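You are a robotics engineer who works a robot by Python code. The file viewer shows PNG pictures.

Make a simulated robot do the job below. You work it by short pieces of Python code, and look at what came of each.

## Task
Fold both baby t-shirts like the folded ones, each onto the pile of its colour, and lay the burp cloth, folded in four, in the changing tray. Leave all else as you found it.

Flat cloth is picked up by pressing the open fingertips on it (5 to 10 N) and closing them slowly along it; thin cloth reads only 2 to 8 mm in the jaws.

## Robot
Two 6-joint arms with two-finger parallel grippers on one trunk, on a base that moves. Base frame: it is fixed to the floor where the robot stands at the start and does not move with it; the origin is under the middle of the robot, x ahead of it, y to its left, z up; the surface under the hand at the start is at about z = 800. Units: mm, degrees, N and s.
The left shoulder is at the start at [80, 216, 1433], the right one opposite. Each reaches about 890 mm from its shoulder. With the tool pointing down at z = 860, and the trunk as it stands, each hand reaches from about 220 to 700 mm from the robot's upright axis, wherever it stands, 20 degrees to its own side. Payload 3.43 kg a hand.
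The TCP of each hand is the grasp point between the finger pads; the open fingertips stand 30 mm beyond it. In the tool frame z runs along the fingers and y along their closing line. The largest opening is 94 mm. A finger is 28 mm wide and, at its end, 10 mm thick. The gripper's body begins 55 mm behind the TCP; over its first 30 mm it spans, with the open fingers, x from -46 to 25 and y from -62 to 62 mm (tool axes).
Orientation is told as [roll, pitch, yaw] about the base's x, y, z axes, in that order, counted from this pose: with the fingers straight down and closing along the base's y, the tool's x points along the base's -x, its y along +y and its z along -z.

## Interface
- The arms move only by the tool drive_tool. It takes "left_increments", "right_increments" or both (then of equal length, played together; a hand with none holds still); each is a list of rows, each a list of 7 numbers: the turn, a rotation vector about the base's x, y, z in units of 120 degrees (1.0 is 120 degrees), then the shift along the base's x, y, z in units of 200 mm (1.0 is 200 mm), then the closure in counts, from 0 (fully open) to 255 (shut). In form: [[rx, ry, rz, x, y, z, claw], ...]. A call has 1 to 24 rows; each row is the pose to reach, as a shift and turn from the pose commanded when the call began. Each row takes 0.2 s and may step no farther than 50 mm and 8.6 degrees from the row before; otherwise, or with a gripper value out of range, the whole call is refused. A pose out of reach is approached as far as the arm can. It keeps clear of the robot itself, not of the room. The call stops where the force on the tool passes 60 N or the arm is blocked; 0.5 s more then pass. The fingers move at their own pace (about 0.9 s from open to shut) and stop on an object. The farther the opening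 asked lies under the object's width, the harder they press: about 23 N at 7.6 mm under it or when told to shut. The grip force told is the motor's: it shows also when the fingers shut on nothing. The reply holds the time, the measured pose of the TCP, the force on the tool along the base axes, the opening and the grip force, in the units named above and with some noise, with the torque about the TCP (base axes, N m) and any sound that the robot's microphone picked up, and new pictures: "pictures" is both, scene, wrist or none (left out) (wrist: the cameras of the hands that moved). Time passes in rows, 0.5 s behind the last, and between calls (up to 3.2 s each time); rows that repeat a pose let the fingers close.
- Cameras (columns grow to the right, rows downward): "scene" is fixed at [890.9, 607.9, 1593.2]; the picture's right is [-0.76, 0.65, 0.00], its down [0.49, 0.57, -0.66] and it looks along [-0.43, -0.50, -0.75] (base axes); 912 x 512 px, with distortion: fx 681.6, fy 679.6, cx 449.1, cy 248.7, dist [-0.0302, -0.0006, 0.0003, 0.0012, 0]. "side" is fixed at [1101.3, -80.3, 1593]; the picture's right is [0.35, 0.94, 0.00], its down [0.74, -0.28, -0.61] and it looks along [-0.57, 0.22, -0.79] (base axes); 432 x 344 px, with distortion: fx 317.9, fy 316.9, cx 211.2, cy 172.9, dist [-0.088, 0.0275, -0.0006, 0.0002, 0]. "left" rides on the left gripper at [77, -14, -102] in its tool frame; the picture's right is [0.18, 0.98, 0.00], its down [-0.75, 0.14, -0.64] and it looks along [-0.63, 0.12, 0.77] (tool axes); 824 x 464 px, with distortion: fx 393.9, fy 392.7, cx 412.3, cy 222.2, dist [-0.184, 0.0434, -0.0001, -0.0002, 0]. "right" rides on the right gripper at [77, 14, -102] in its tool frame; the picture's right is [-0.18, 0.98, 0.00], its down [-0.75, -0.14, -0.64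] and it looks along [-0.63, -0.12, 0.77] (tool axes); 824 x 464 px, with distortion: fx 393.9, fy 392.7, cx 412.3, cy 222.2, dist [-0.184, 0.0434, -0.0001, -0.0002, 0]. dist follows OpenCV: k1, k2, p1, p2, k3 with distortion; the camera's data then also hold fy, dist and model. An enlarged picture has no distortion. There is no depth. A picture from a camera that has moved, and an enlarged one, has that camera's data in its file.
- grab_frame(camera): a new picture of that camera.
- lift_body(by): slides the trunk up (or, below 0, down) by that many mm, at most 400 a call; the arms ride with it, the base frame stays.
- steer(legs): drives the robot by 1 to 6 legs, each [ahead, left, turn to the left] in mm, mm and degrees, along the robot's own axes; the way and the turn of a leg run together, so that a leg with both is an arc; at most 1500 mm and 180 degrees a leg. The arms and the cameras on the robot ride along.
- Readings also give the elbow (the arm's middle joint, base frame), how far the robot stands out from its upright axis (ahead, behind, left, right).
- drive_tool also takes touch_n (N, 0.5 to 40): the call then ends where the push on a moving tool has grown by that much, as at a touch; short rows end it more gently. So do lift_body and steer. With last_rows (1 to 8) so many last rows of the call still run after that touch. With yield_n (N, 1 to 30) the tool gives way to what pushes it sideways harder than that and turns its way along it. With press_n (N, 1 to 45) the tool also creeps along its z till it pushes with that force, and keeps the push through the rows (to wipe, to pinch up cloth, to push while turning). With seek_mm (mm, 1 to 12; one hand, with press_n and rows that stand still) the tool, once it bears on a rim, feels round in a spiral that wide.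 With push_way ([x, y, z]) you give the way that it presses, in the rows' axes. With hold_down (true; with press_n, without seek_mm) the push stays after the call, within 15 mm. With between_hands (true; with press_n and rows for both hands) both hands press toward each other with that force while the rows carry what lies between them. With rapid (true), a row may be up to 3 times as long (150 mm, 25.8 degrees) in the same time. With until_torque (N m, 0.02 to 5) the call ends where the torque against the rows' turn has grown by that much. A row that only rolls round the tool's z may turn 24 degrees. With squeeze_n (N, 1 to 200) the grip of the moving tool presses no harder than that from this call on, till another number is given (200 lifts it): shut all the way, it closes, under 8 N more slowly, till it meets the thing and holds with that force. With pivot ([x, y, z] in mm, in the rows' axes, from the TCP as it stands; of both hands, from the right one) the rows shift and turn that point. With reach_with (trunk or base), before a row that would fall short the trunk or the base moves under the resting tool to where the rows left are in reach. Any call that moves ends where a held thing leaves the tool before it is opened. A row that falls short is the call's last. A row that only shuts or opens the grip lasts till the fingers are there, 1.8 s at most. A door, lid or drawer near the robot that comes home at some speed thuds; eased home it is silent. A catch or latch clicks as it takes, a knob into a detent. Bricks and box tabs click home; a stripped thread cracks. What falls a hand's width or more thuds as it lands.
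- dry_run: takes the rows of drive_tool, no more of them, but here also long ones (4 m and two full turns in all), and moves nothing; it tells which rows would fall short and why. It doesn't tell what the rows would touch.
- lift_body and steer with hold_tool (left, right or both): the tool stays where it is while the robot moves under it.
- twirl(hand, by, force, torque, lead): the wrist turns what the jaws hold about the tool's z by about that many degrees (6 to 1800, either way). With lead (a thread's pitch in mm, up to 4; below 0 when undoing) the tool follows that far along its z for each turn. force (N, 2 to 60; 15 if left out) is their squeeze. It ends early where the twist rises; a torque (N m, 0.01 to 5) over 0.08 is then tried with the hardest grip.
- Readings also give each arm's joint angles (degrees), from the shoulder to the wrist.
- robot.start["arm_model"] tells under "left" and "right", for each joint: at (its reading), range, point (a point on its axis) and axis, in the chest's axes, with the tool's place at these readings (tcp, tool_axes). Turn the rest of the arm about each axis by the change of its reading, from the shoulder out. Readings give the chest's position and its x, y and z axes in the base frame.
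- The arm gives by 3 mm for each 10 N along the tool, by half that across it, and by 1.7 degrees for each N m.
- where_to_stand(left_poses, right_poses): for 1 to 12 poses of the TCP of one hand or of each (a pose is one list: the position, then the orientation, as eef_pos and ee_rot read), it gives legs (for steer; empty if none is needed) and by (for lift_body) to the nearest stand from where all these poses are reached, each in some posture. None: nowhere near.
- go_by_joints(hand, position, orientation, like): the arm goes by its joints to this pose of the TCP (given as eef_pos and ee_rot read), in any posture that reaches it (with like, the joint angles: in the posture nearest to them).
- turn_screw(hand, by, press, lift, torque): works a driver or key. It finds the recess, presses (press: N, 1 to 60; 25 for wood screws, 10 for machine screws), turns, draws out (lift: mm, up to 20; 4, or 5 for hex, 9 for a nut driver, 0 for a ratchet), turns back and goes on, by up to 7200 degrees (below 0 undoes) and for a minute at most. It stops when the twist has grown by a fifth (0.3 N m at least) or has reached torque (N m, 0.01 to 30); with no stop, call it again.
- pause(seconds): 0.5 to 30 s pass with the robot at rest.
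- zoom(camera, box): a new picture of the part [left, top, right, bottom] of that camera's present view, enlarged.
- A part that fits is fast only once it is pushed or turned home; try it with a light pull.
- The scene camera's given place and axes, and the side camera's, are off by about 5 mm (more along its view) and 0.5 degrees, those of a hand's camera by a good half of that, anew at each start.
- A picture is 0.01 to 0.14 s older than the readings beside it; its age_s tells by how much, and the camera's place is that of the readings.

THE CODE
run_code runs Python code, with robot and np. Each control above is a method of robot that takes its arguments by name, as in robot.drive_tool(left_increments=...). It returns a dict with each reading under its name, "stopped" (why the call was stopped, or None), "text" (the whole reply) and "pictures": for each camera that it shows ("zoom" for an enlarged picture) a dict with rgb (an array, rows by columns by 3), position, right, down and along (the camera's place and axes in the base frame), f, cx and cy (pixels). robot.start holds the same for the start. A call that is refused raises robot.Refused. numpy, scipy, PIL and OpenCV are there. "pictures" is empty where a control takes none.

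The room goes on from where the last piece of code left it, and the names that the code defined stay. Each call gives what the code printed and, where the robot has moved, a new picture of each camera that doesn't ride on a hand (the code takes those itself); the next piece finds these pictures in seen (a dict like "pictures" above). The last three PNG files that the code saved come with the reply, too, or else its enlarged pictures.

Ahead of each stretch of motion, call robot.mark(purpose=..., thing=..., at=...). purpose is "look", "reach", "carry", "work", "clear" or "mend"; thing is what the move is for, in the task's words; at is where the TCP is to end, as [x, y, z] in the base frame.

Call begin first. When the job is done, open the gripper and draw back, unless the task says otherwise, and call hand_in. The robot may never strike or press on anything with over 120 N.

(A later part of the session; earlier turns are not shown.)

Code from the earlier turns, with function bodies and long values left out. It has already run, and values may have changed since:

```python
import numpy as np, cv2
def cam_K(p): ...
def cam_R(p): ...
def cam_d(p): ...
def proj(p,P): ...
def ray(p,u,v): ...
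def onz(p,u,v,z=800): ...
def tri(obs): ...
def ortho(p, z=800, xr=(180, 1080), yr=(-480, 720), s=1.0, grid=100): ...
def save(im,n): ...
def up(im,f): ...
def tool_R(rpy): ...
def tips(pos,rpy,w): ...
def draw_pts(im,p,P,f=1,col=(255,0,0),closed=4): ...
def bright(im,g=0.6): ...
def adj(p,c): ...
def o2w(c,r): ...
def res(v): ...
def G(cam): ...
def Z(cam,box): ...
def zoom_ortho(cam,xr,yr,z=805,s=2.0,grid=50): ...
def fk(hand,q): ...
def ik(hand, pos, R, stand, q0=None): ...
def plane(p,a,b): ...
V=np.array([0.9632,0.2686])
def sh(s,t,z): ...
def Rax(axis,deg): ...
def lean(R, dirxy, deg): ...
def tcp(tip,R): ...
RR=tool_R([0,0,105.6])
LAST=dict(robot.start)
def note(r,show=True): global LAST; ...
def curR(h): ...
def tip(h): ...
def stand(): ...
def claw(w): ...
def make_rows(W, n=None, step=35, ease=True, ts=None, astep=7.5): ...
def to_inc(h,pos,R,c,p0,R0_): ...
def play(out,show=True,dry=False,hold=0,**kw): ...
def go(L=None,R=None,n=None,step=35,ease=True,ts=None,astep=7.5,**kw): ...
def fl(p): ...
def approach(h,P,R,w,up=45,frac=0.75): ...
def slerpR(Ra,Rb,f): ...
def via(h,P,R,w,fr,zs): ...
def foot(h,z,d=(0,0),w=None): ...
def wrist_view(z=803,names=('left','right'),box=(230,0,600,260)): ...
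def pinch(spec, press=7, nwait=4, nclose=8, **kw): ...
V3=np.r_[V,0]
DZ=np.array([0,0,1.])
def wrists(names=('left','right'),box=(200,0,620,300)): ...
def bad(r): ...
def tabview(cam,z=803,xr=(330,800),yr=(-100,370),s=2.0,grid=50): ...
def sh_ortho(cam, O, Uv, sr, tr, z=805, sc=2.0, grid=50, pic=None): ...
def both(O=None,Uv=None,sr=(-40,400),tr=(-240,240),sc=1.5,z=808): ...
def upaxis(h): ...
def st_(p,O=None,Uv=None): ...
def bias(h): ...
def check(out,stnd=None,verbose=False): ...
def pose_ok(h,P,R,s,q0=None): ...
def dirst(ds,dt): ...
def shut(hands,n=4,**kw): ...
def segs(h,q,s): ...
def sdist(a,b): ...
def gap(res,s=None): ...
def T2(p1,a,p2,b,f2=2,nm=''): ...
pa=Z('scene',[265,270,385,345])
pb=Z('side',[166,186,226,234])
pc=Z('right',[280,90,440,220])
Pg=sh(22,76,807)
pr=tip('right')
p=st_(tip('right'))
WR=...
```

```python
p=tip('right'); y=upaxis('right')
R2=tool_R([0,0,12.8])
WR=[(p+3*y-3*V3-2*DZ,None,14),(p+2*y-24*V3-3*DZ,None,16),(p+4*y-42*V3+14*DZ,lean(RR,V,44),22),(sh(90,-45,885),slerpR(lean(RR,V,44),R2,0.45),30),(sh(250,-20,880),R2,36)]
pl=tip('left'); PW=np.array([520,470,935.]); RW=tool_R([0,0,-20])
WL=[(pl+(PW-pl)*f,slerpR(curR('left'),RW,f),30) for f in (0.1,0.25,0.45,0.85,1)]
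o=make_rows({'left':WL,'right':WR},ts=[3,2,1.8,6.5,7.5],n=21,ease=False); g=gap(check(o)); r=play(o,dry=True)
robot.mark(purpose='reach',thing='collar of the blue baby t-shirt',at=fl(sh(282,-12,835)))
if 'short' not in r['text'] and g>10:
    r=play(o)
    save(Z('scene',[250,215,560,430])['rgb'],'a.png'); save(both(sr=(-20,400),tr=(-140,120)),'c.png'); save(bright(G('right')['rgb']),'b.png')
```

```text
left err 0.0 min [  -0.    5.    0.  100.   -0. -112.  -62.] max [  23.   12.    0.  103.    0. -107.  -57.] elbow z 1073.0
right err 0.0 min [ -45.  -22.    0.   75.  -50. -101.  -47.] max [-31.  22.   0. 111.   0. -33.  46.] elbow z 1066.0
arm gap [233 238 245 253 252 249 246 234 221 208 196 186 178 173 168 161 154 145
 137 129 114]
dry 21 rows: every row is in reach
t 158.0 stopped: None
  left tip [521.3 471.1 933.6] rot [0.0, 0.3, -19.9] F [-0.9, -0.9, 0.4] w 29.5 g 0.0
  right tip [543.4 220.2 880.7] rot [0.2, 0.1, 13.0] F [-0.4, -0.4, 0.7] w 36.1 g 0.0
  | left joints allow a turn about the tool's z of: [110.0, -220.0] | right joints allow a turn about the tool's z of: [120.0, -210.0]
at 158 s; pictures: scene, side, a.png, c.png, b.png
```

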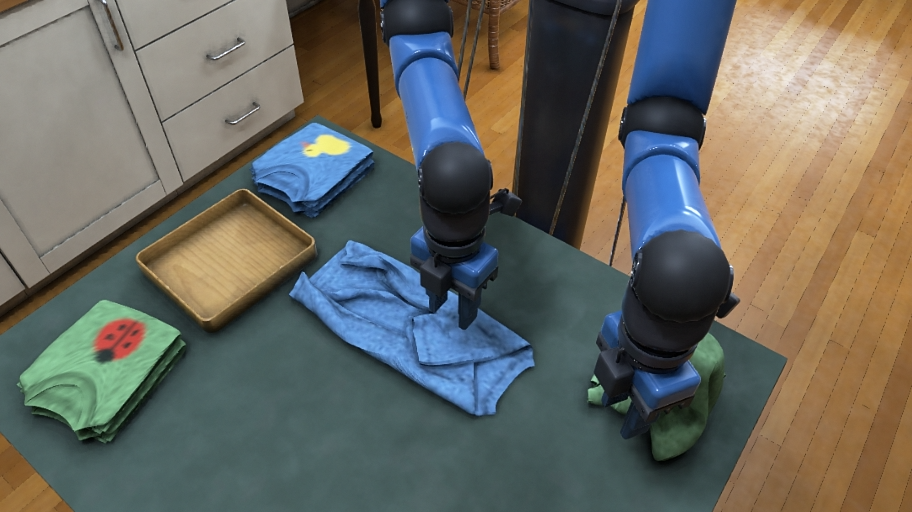

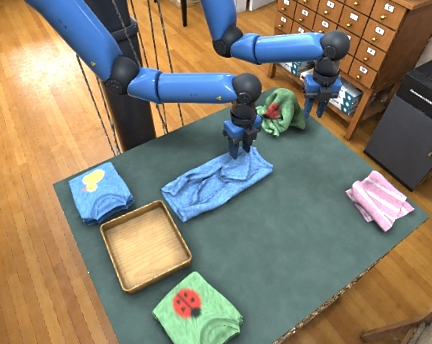

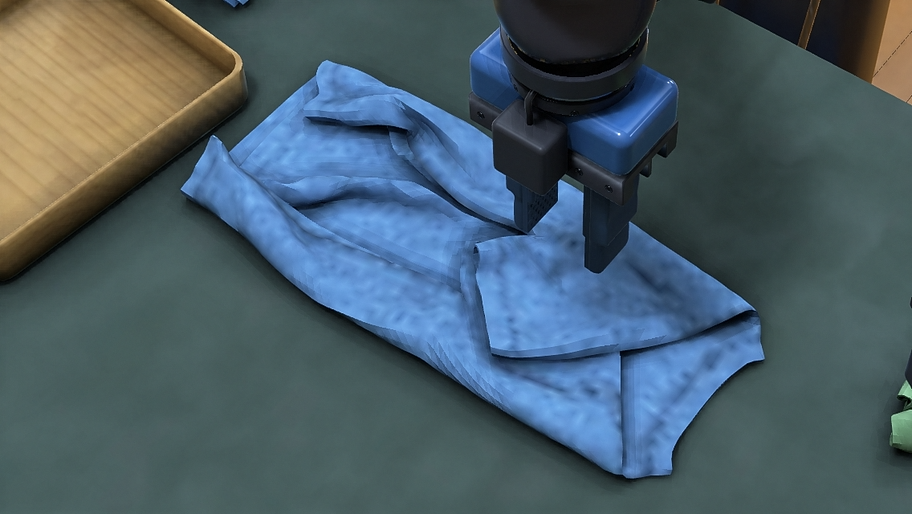

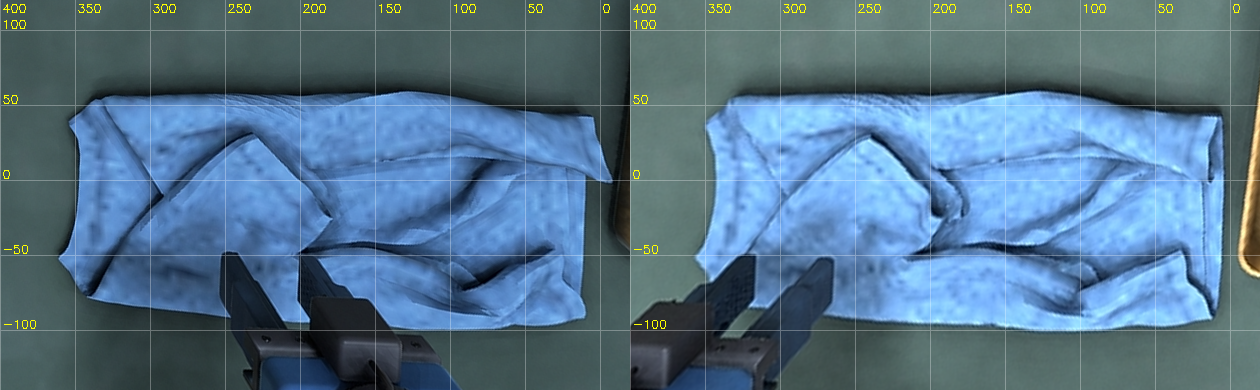

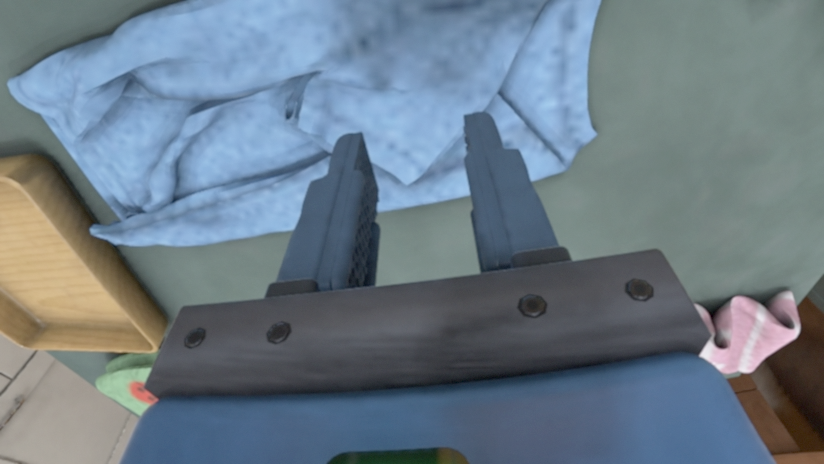

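```python
U2=np.array([np.cos(np.radians(102.8)),np.sin(np.radians(102.8))]); U23=np.r_[U2,0]
Rp=lean(R2,-U2,4); Pg=sh(296,-13,822)
r=go(R=[(sh(288,-14,850),Rp,40),(Pg,Rp,40)],ts=[2.3,1.7],n=5,show=False)
im0=wrist_view(z=808,names=('right',),box=(200,0,620,300))
r=pinch({'right':(-15*DZ,-11*U23)},press=8,nwait=4,nclose=8)
print(st_(tip('right')))
save(np.vstack([im0,wrists(('right',))]),'a.png'); save(both(sr=(-20,400),tr=(-140,120)),'c.png')
```

```text
t 162.3 stopped: None
  left tip [519.6 470.3 934.3] rot [0.0, 0.3, -19.9] F [-0.4, 0.4, 0.0] w 29.5 g 0.1
  right tip [542.2 257.3 805.3] rot [-3.6, -0.2, 12.6] F [-0.3, 3.4, 6.9] w 6.2 g 9.1
  | right joints allow a turn about the tool's z of: [120.0, -220.0]
[287.30453228 -10.70219653]
at 162 s; pictures: scene, side, a.png, c.png
```

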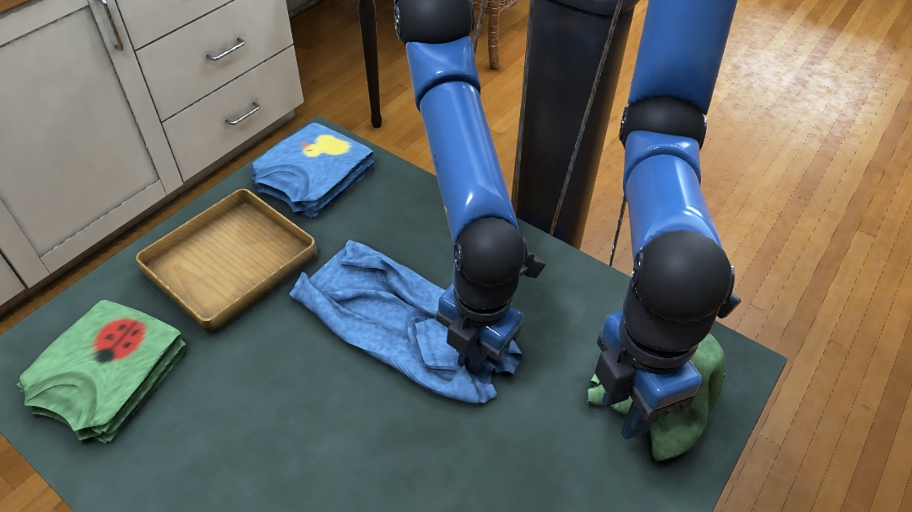

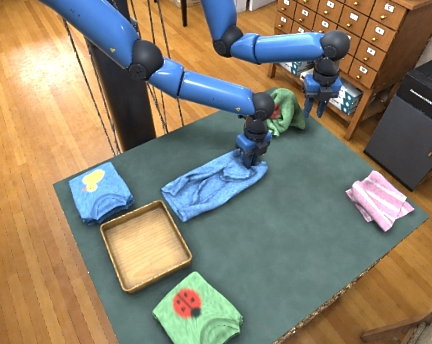

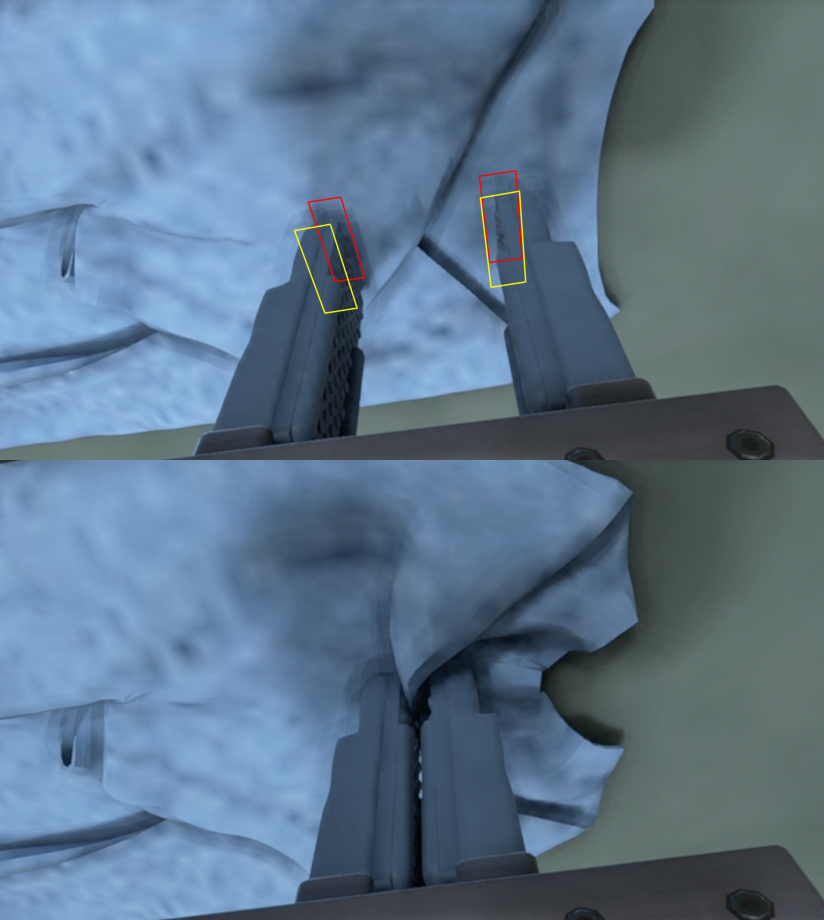

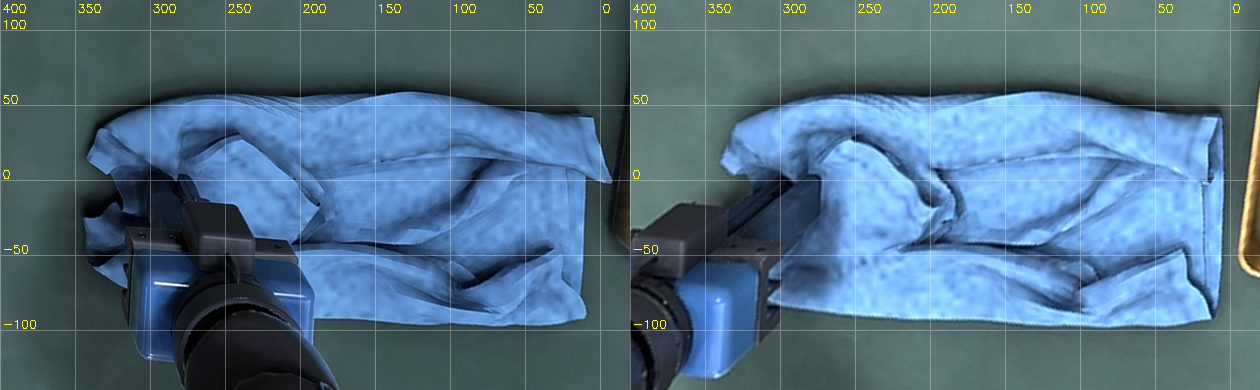

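```python
b=bias('right')
WR=[(sh(s_,t,z)+b,lean(R2,U2,a),None) for s_,t,z,a in ((311,-10,822,-2),(303,-11,864,4),(262,-13,902,16),(205,-16,910,30))]
robot.mark(purpose='work',thing='blue baby t-shirt',at=fl(tcp(sh(100,-24,840),lean(R2,U2,58))))
o=make_rows({'right':WR},step=22,astep=6); g=gap(check(o)); r=play(o,dry=True)
if 'short' not in r['text'] and g>10:
    r=play(o)
    save(Z('scene',[270,200,560,420])['rgb'],'a.png'); save(up(Z('side',[150,115,290,226])['rgb'],2),'b.png'); save(np.vstack([bright(G(h)['rgb'],0.7) for h in ('left','right')]),'c.png')
```

```text
right err 0.0 min [-49.   7.   0.  40.  -2. -93.  32.] max [-28.  37.   0.  97.  26. -78.  51.] elbow z 1075.0
arm gap [ 73  62  72  72  76  92 115 140 168 194 205]
dry 11 rows: every row is in reach
t 164.9 stopped: None
  left tip [520.1 471.4 934.3] rot [0.0, 0.3, -19.9] F [-0.2, 0.4, 0.4] w 29.5 g 0.0
  right tip [558.4 176.1 909.4] rot [29.7, 0.0, 13.2] F [0.3, 0.8, 0.1] w 4.9 g 23.5
  | right joints allow a turn about the tool's z of: [140.0, -200.0]
at 165 s; pictures: scene, side, a.png, b.png, c.png
```

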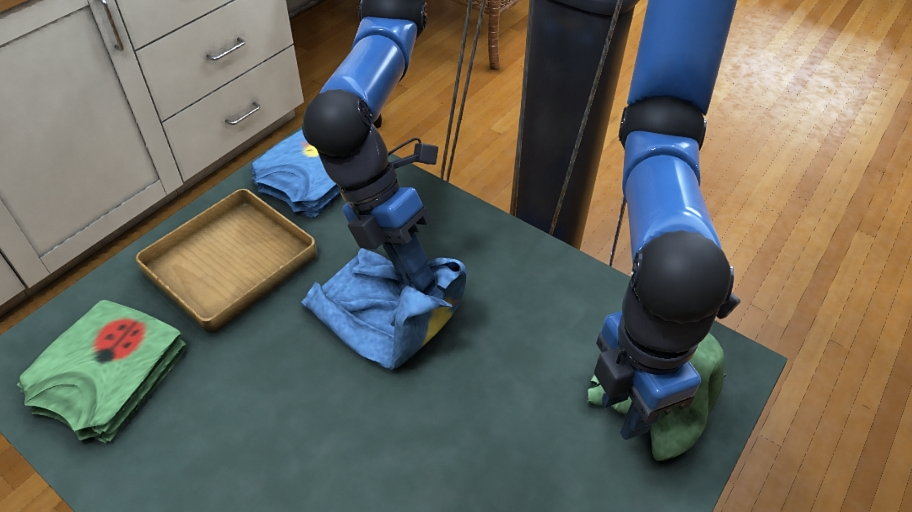

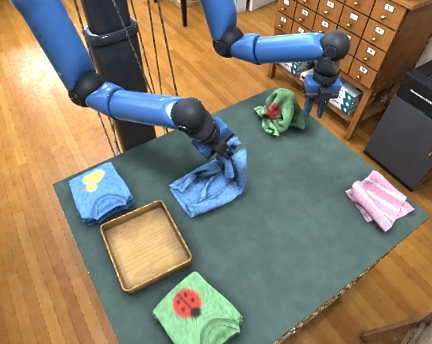

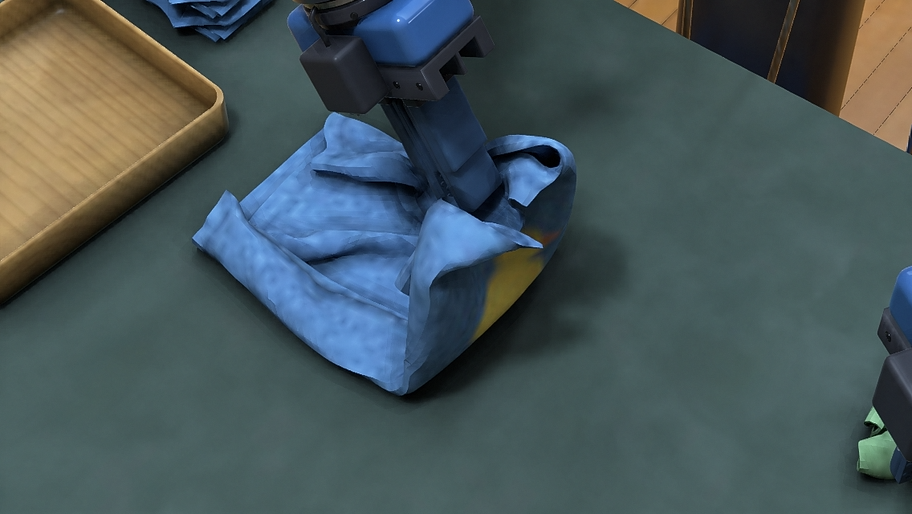

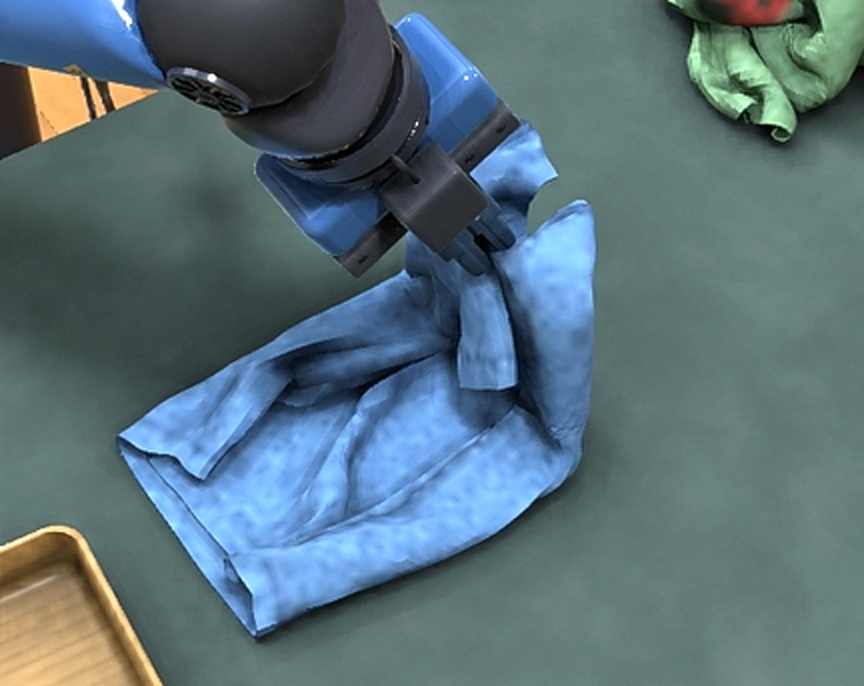

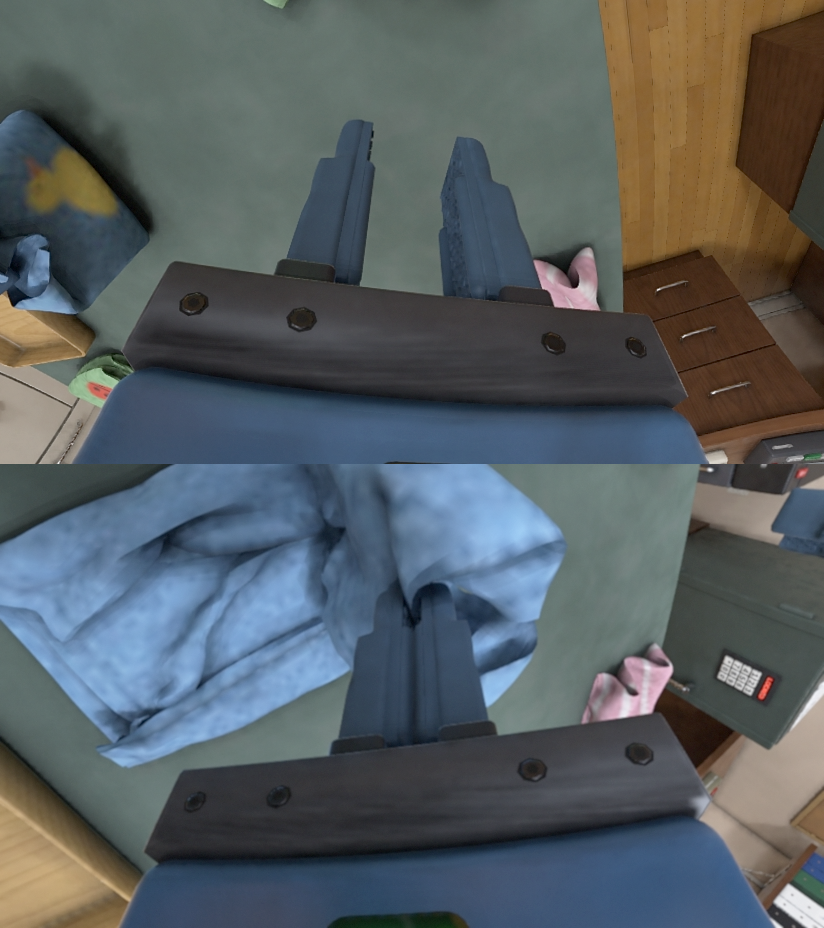

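```python
WR=[(sh(s_,t,z),lean(R2,U2,a),None) for s_,t,z,a in ((152,-20,896,43),(114,-23,866,52),(98,-24,846,56))]
o=make_rows({'right':WR},step=22,astep=6); r=play(o,dry=True)
if 'short' not in r['text']:
    r=play(o)
    save(Z('scene',[270,215,470,385])['rgb'],'a.png'); save(up(Z('side',[150,145,260,232])['rgb'],2),'b.png'); save(both(sr=(-20,260),tr=(-140,100),sc=2.2,z=825),'c.png')
```

```text
dry 8 rows: every row is in reach
t 167.3 stopped: None
  left tip [520.1 471.4 934.3] rot [0.0, 0.3, -19.9] F [-0.3, 0.0, 0.2] w 29.5 g 0.0
  right tip [581.2  70.8 847.8] rot [55.7, 0.0, 12.3] F [-0.1, -0.5, 0.2] w 4.5 g 23.1
  | right joints allow a turn about the tool's z of: [180.0, -160.0]
at 168 s; pictures: scene, side, a.png, b.png, c.png
```

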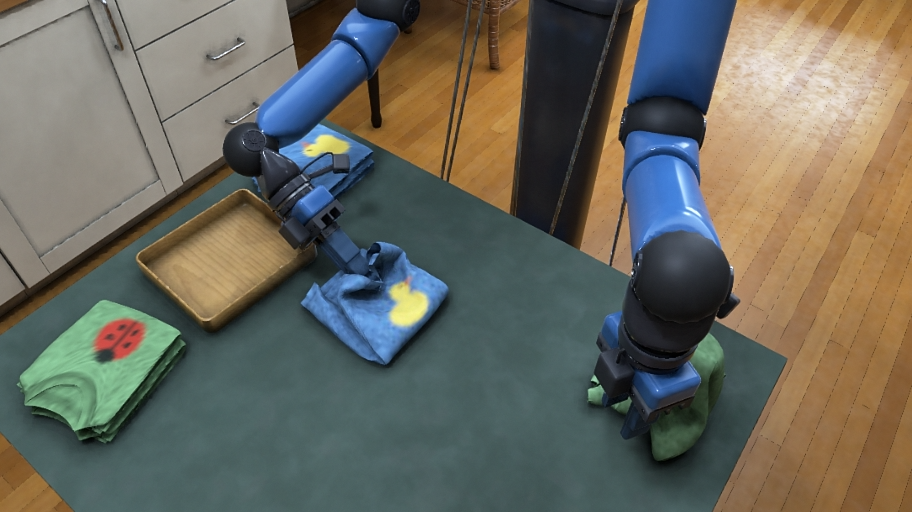

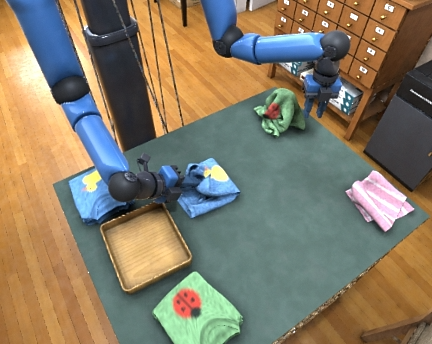

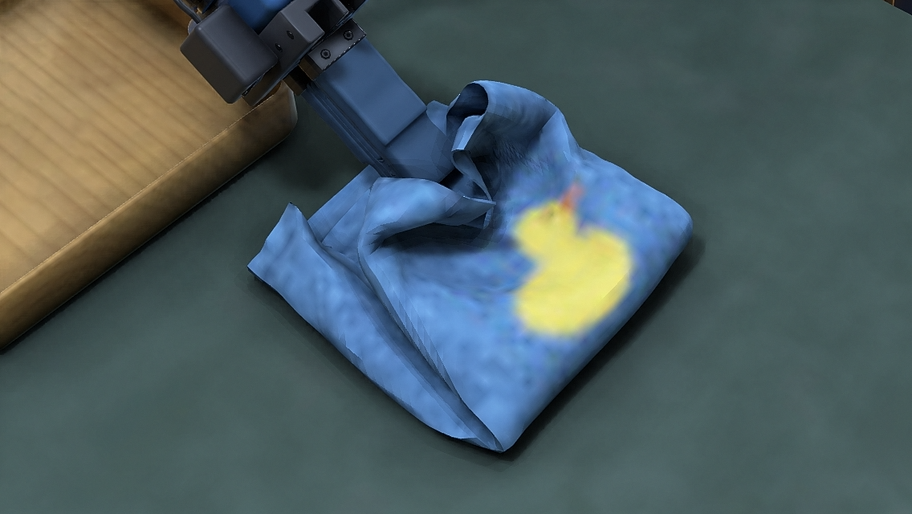

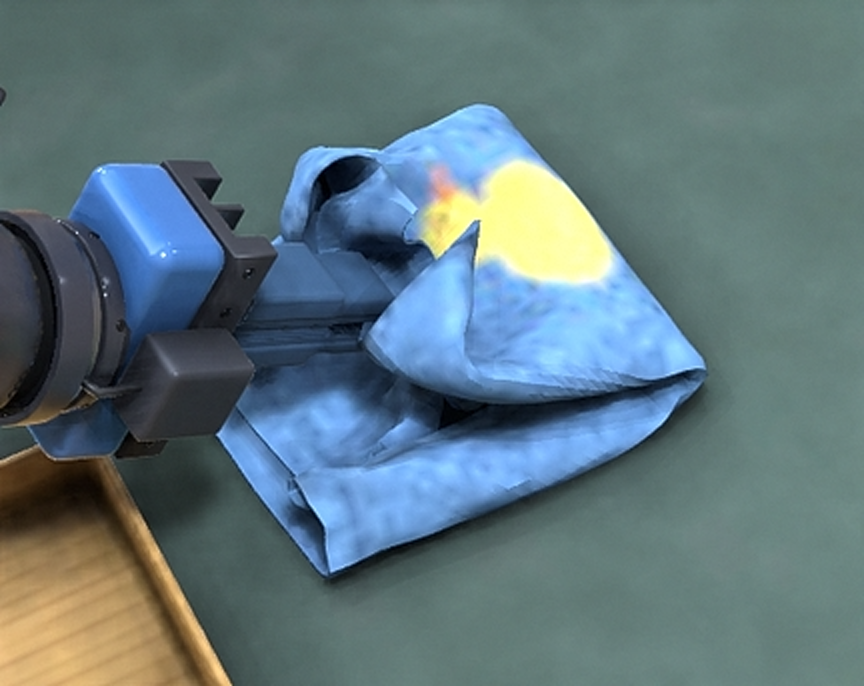

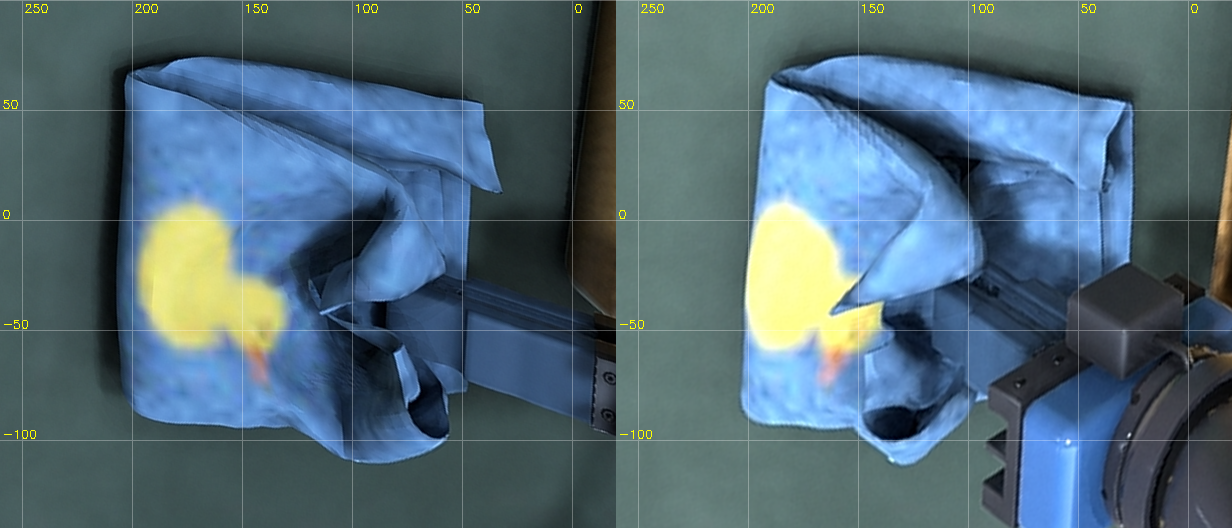

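```python
Rq=lean(R2,U2,79)
WR=[(sh(106,-24,868),lean(R2,U2,68),None),(sh(110,-24,884),Rq,None),(sh(106,-24,886),Rq,20),(sh(80,-25,887),Rq,26),(sh(40,-28,890),lean(R2,U2,72),28),(sh(10,-45,915),lean(R2,U2,52),30)]
o=make_rows({'right':WR},ts=[2,2,2.5,2,2,3],n=14,ease=False); check(o); r=play(o,dry=True)
robot.mark(purpose='clear',thing='blue baby t-shirt',at=fl(tcp(WR[-1][0],WR[-1][1])))
if 'short' not in r['text']:
    r=play(o)
    save(Z('scene',[270,215,470,385])['rgb'],'a.png'); save(up(Z('side',[150,145,260,232])['rgb'],2),'b.png'); save(both(sr=(-20,260),tr=(-140,100),sc=2.2,z=825),'c.png')
```

```text
right err 0.0 min [   2.   -3.    0.   67.   52. -104.  -20.] max [ 15.   4.   0.  98.  79. -85.  -3.] elbow z 1065.0
dry 14 rows: every row is in reach
t 171.0 stopped: None
  left tip [520.3 471.4 934.2] rot [0.0, 0.3, -19.9] F [0.0, 0.0, -0.4] w 29.5 g 0.0
  right tip [582.2 -18.7 915.2] rot [52.0, 0.2, 12.7] F [-0.2, 0.3, -0.8] w 29.4 g 0.1
  | right joints allow a turn about the tool's z of: [170.0, -160.0]
at 171 s; pictures: scene, side, a.png, b.png, c.png
```

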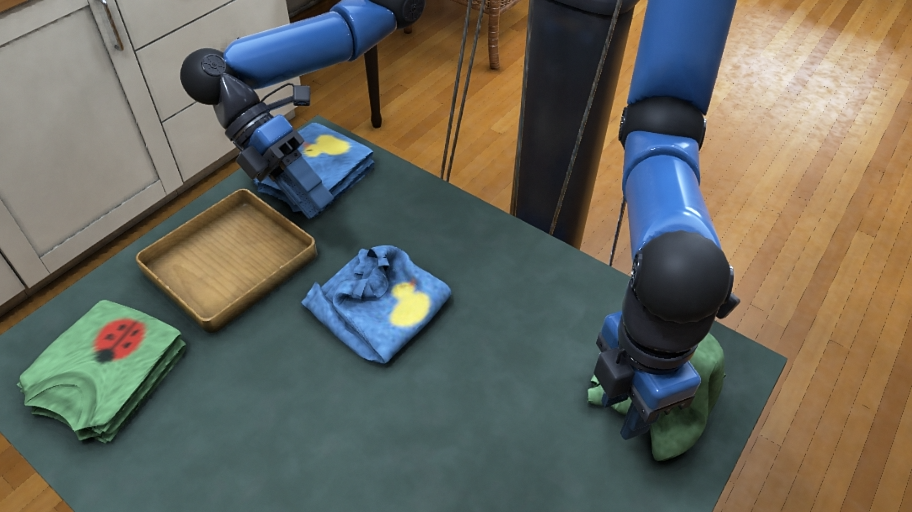

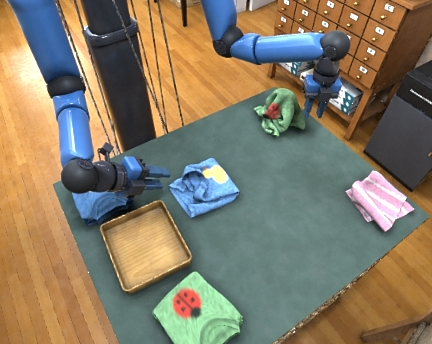

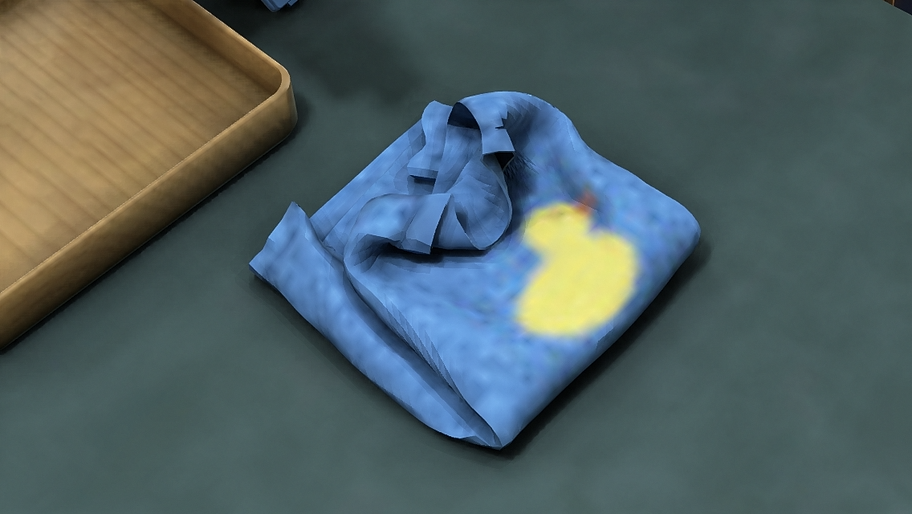

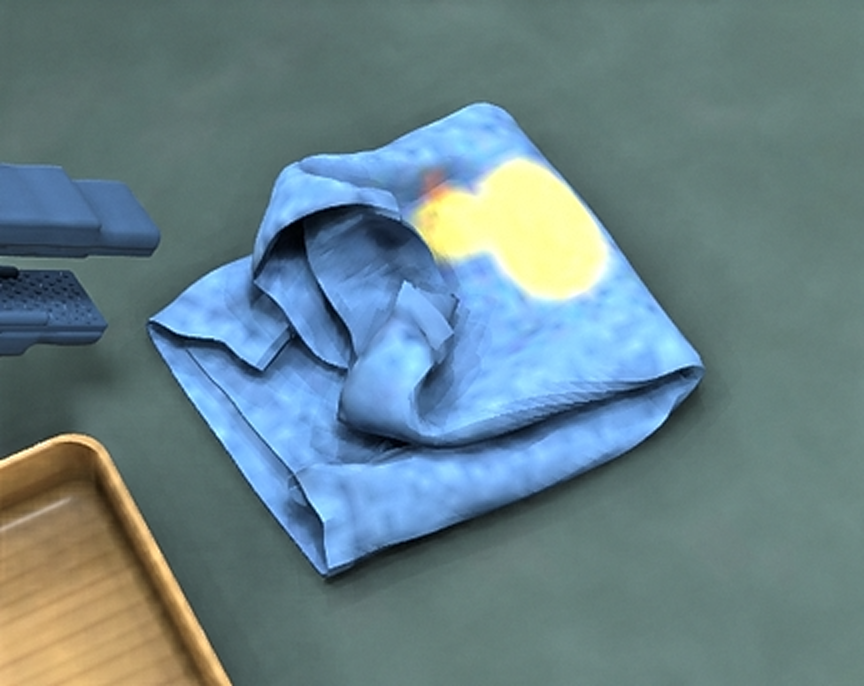

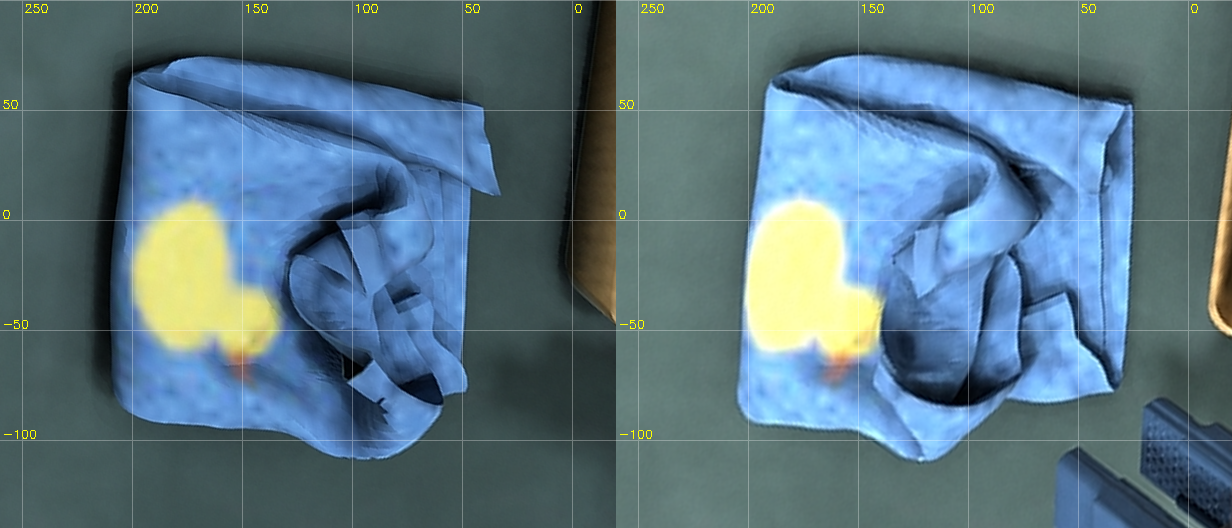

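```python
pa=Z('scene',[325,235,425,310]); pb=Z('side',[172,155,232,203]); pc=Z('right',[430,0,824,240])
save(bright(pa['rgb'],0.75),'a.png'); save(up(pb['rgb'],2),'b.png'); save(bright(pc['rgb'],0.8),'c.png')
```

```text
at 171 s; pictures: a.png, b.png, c.png
```

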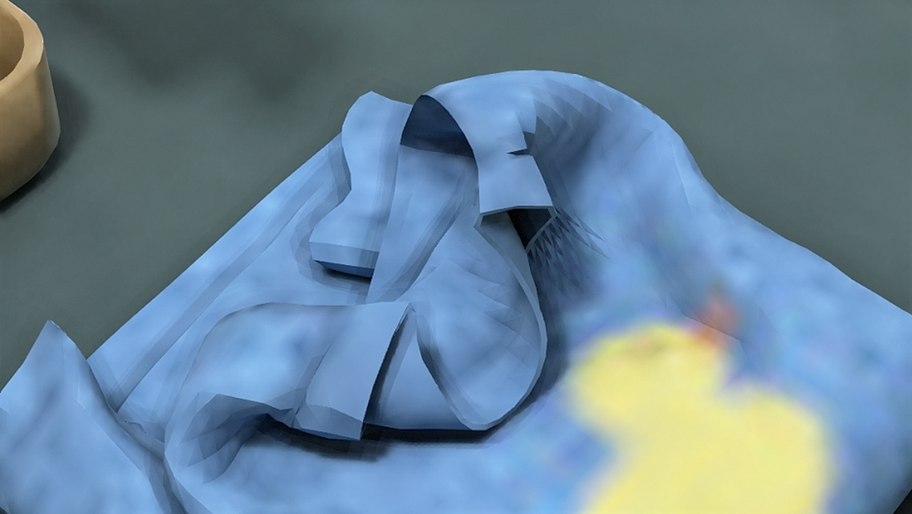

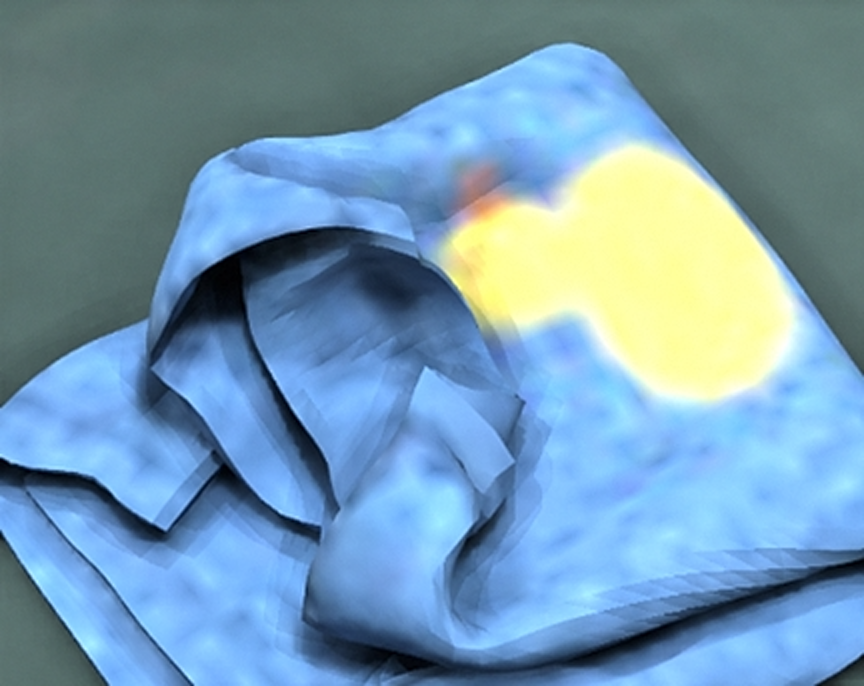

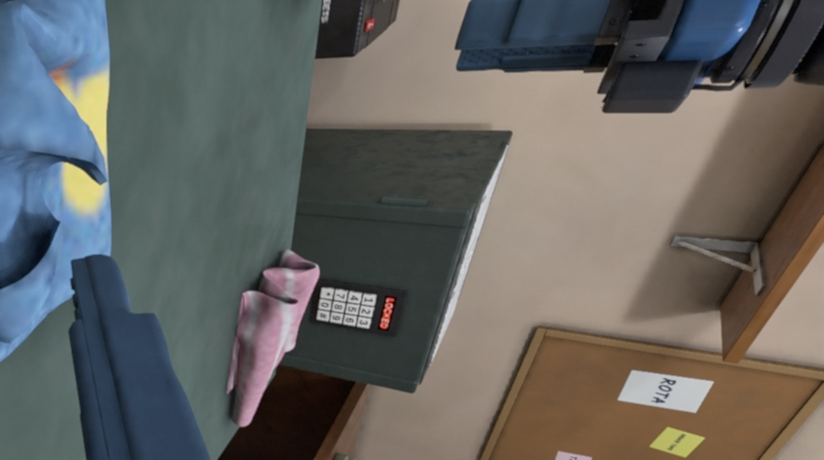

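```python
T2(pa,(409,303),pb,(427,367),nm='far collar A')
T2(pa,(361,438),pb,(514,462),nm='far collar B')
T2(pa,(481,214),pb,(415,242),nm='near collar A')
T2(pa,(553,207),pb,(402,205),nm='near collar B')
T2(pa,(470,428),pb,(524,402),nm='neck fold')
T2(pa,(425,95),pb,(152,300),nm='near shoulder arch')
T2(pa,(215,320),pb,(305,600),nm='far shoulder')
T2(pa,(715,305),pb,(480,180),nm='beak print')
save(bright(Z('right',[240,0,660,330])['rgb'],0.8),'c.png')
```

```text
far collar A world [583.9  85.8 855.1] st [111.  -16.6] err 0.3
far collar B world [605.   97.6 841.7] st [116.6   6.9] err 1.3
near collar A world [566.8  89.8 873.8] st [119.4 -32. ] err 0.2
near collar B world [551.   92.3 866.1] st [126.  -46.5] err 0.3
neck fold world [585.3 106.2 834.8] st [130.2  -9.7] err 0.1
near shoulder arch world [546.   39.4 851.9] st [ 76.4 -65.6] err 0.1
far shoulder world [610.7  48.3 831.9] st [67.6 -0.8] err 2.9
beak print world [529.3 116.6 839. ] st [155.3 -60.9] err 0.7
at 171 s; pictures: c.png
```

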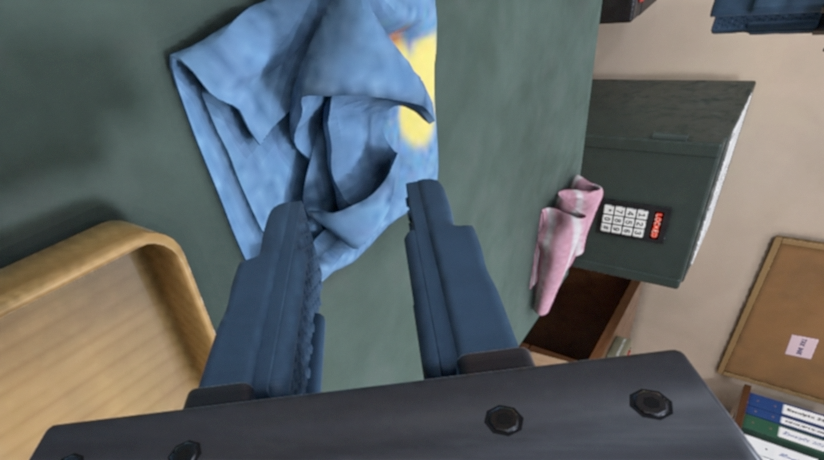

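```python
RR2=tool_R([0,0,102.8])
WR=[(sh(80,-35,912),slerpR(curR('right'),RR2,0.6),27),(sh(150,-25,892),RR2,27),(sh(155,-24,850),RR2,27),(sh(135,-24,842),RR2,27),(sh(80,-25,842),RR2,27),(sh(28,-26,837),RR2,27),(sh(18,-30,868),RR2,27),(sh(0,-70,900),Rax([0,0,1],-20)@RR2,36)]
o=make_rows({'right':WR},ts=[8,5.2,1.6,1.2,2.8,2.8,1.5,2.6],n=26,ease=False); check(o); r=play(o,dry=True)
robot.mark(purpose='mend',thing='collar of the blue baby t-shirt',at=fl(sh(28,-26,867)))
if 'short' not in r['text']:
    r=play(o)
    pa=Z('scene',[280,225,470,380]); pb=Z('side',[156,148,250,224])
    save(pa['rgb'],'a.png'); save(up(pb['rgb'],2),'b.png'); save(both(sr=(-20,260),tr=(-140,100),sc=2.2,z=825),'c.png')
```

```text
right err 0.0 min [ -36.   -4.    0.   85.    0. -110.  -71.] max [ 11.  12.   0. 114.  49. -96.  -7.] elbow z 1065.0
dry 26 rows: every row is in reach
t 174.0 stopped: None
  left tip [519.9 471.7 934.2] rot [0.0, 0.3, -19.9] F [0.3, -0.4, 0.4] w 29.5 g 0.0
  right tip [566.  119.4 894.7] rot [1.4, -0.6, 100.8] F [-0.5, 0.3, -0.9] w 27.8 g 0.1
  | right joints allow a turn about the tool's z of: [220.0, -120.0]
t 177.2 stopped: None
  left tip [520.3 471.5 934.1] rot [0.0, 0.3, -19.9] F [0.2, -0.3, 0.4] w 29.5 g 0.0
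  right tip [564.8 -34.4 898.1] rot [0.1, 0.2, 83.0] F [0.2, 0.6, 0.4] w 36.1 g 0.0
  | right joints allow a turn about the tool's z of: [220.0, -120.0]
at 177 s; pictures: scene, side, a.png, b.png, c.png
```

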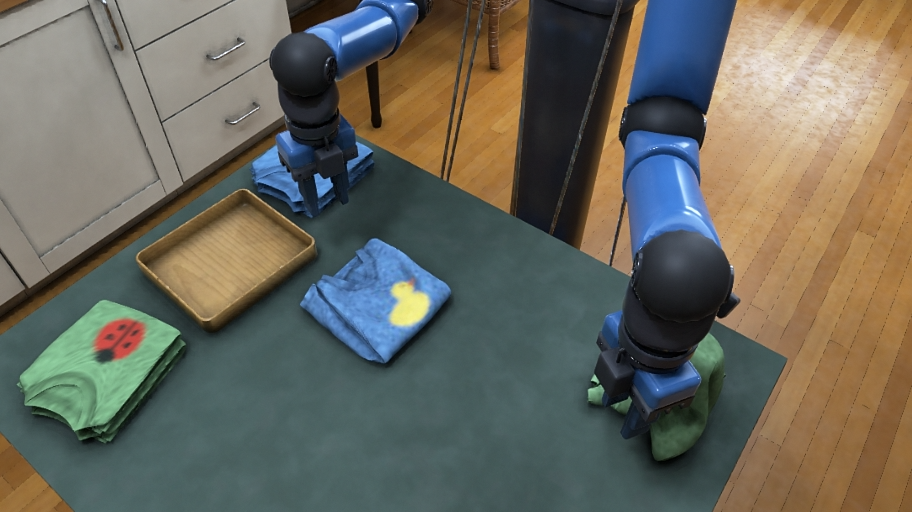

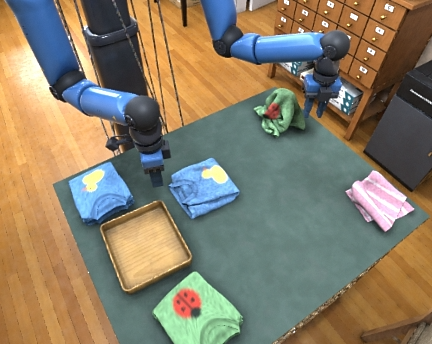

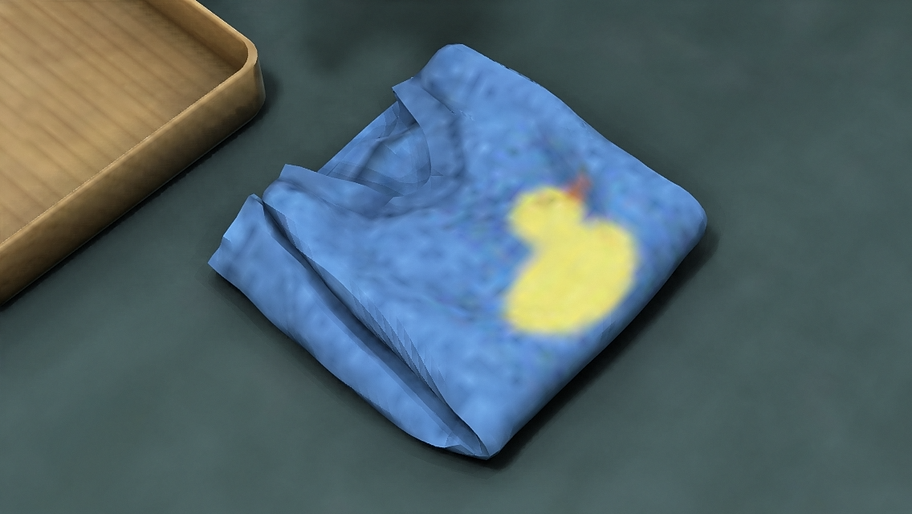

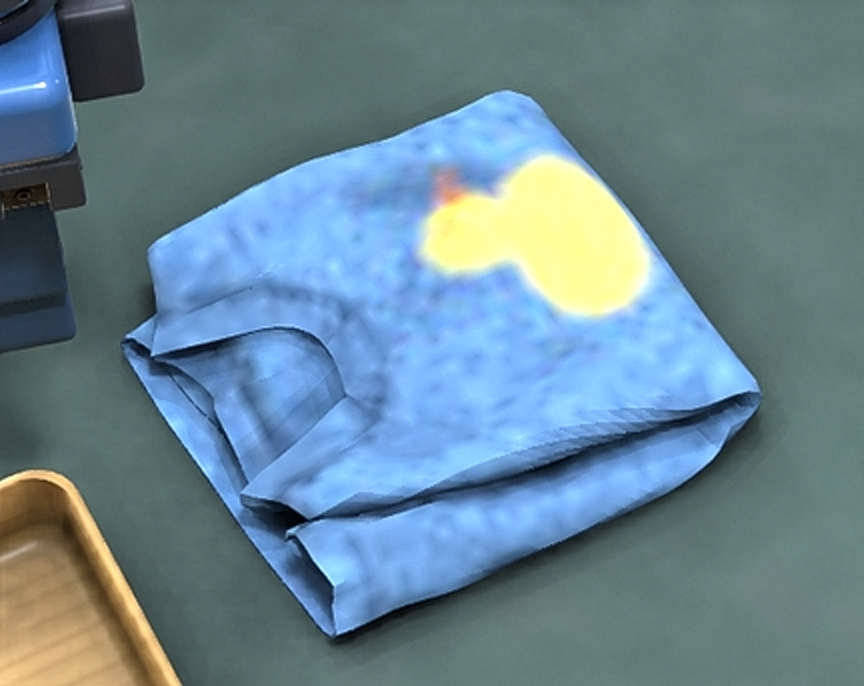

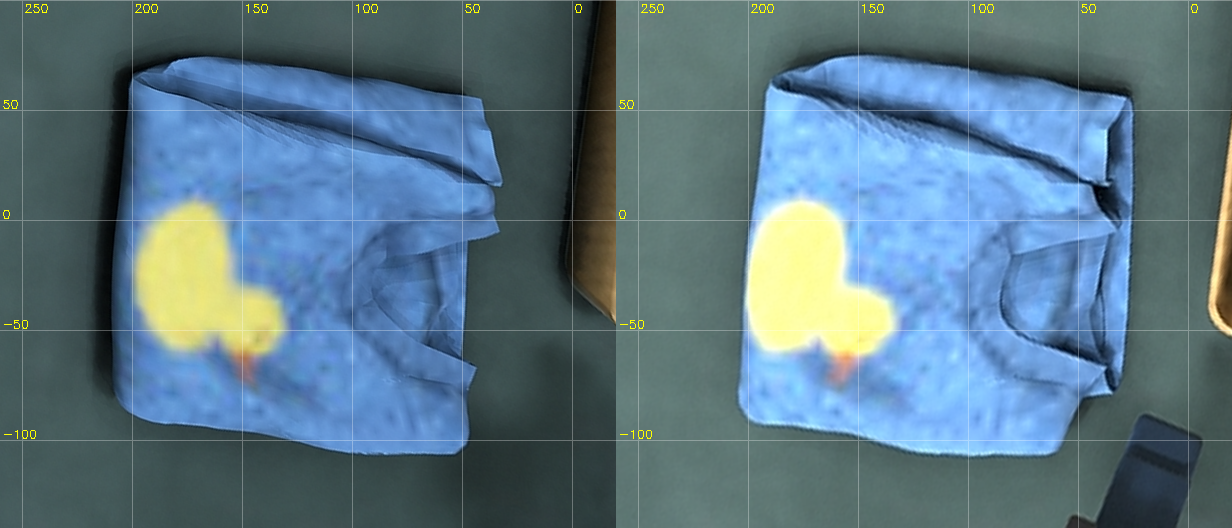

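```python
T2(pa,(287,164),pb,(243,497),nm='far collar pt')
T2(pa,(392,88),pb,(155,357),nm='near collar pt')
T2(pa,(360,133),pb,(214,402),nm='back neck')
T2(pa,(425,190),pb,(340,375),nm='front neck')
T2(pa,(452,44),pb,(152,250),nm='near shoulder')
T2(pa,(262,200),pb,(305,520),nm='far shoulder')
T2(pa,(582,182),pb,(447,180),nm='beak print')
T2(pa,(570,278),pb,(573,235),nm='duck body')
T2(pa,(487,455),pb,(758,395),nm='fold far')
T2(pa,(703,215),pb,(520,95),nm='fold near')
T2(pa,(209,263),pb,(335,635),nm='hem far')
save(bright(Z('right',[240,60,720,380])['rgb'],0.8),'c.png')
```

```text
far collar pt world [615.6  13.5 822.3] st [32.8 -5.5] err 1.1
near collar pt world [551.3   3.2 818.1] st [ 40.2 -70.2] err 0.4
back neck world [577.5  16.3 819.4] st [ 45.7 -41.4] err 0.6
front neck world [574.6  59.1 812.9] st [ 87.7 -32.8] err 1.8
near shoulder world [522.1  12.7 835.9] st [ 57.1 -95.8] err 0.0
far shoulder world [636.7  28.5 829.8] st [41.6 18.8] err 0.1
beak print world [527.9 114.9 835.7] st [154.  -62.7] err 0.4
duck body world [561.1 148.3 829.8] st [177.2 -21.8] err 0.0
fold far world [634.3 186.  813.9] st [193.9  58.8] err 0.8
fold near world [492.7 155.3 823.8] st [202.4 -85.7] err 0.4
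hem far world [666.8  27.1 808.7] st [32.2 47.5] err 0.2
at 177 s; pictures: c.png
```

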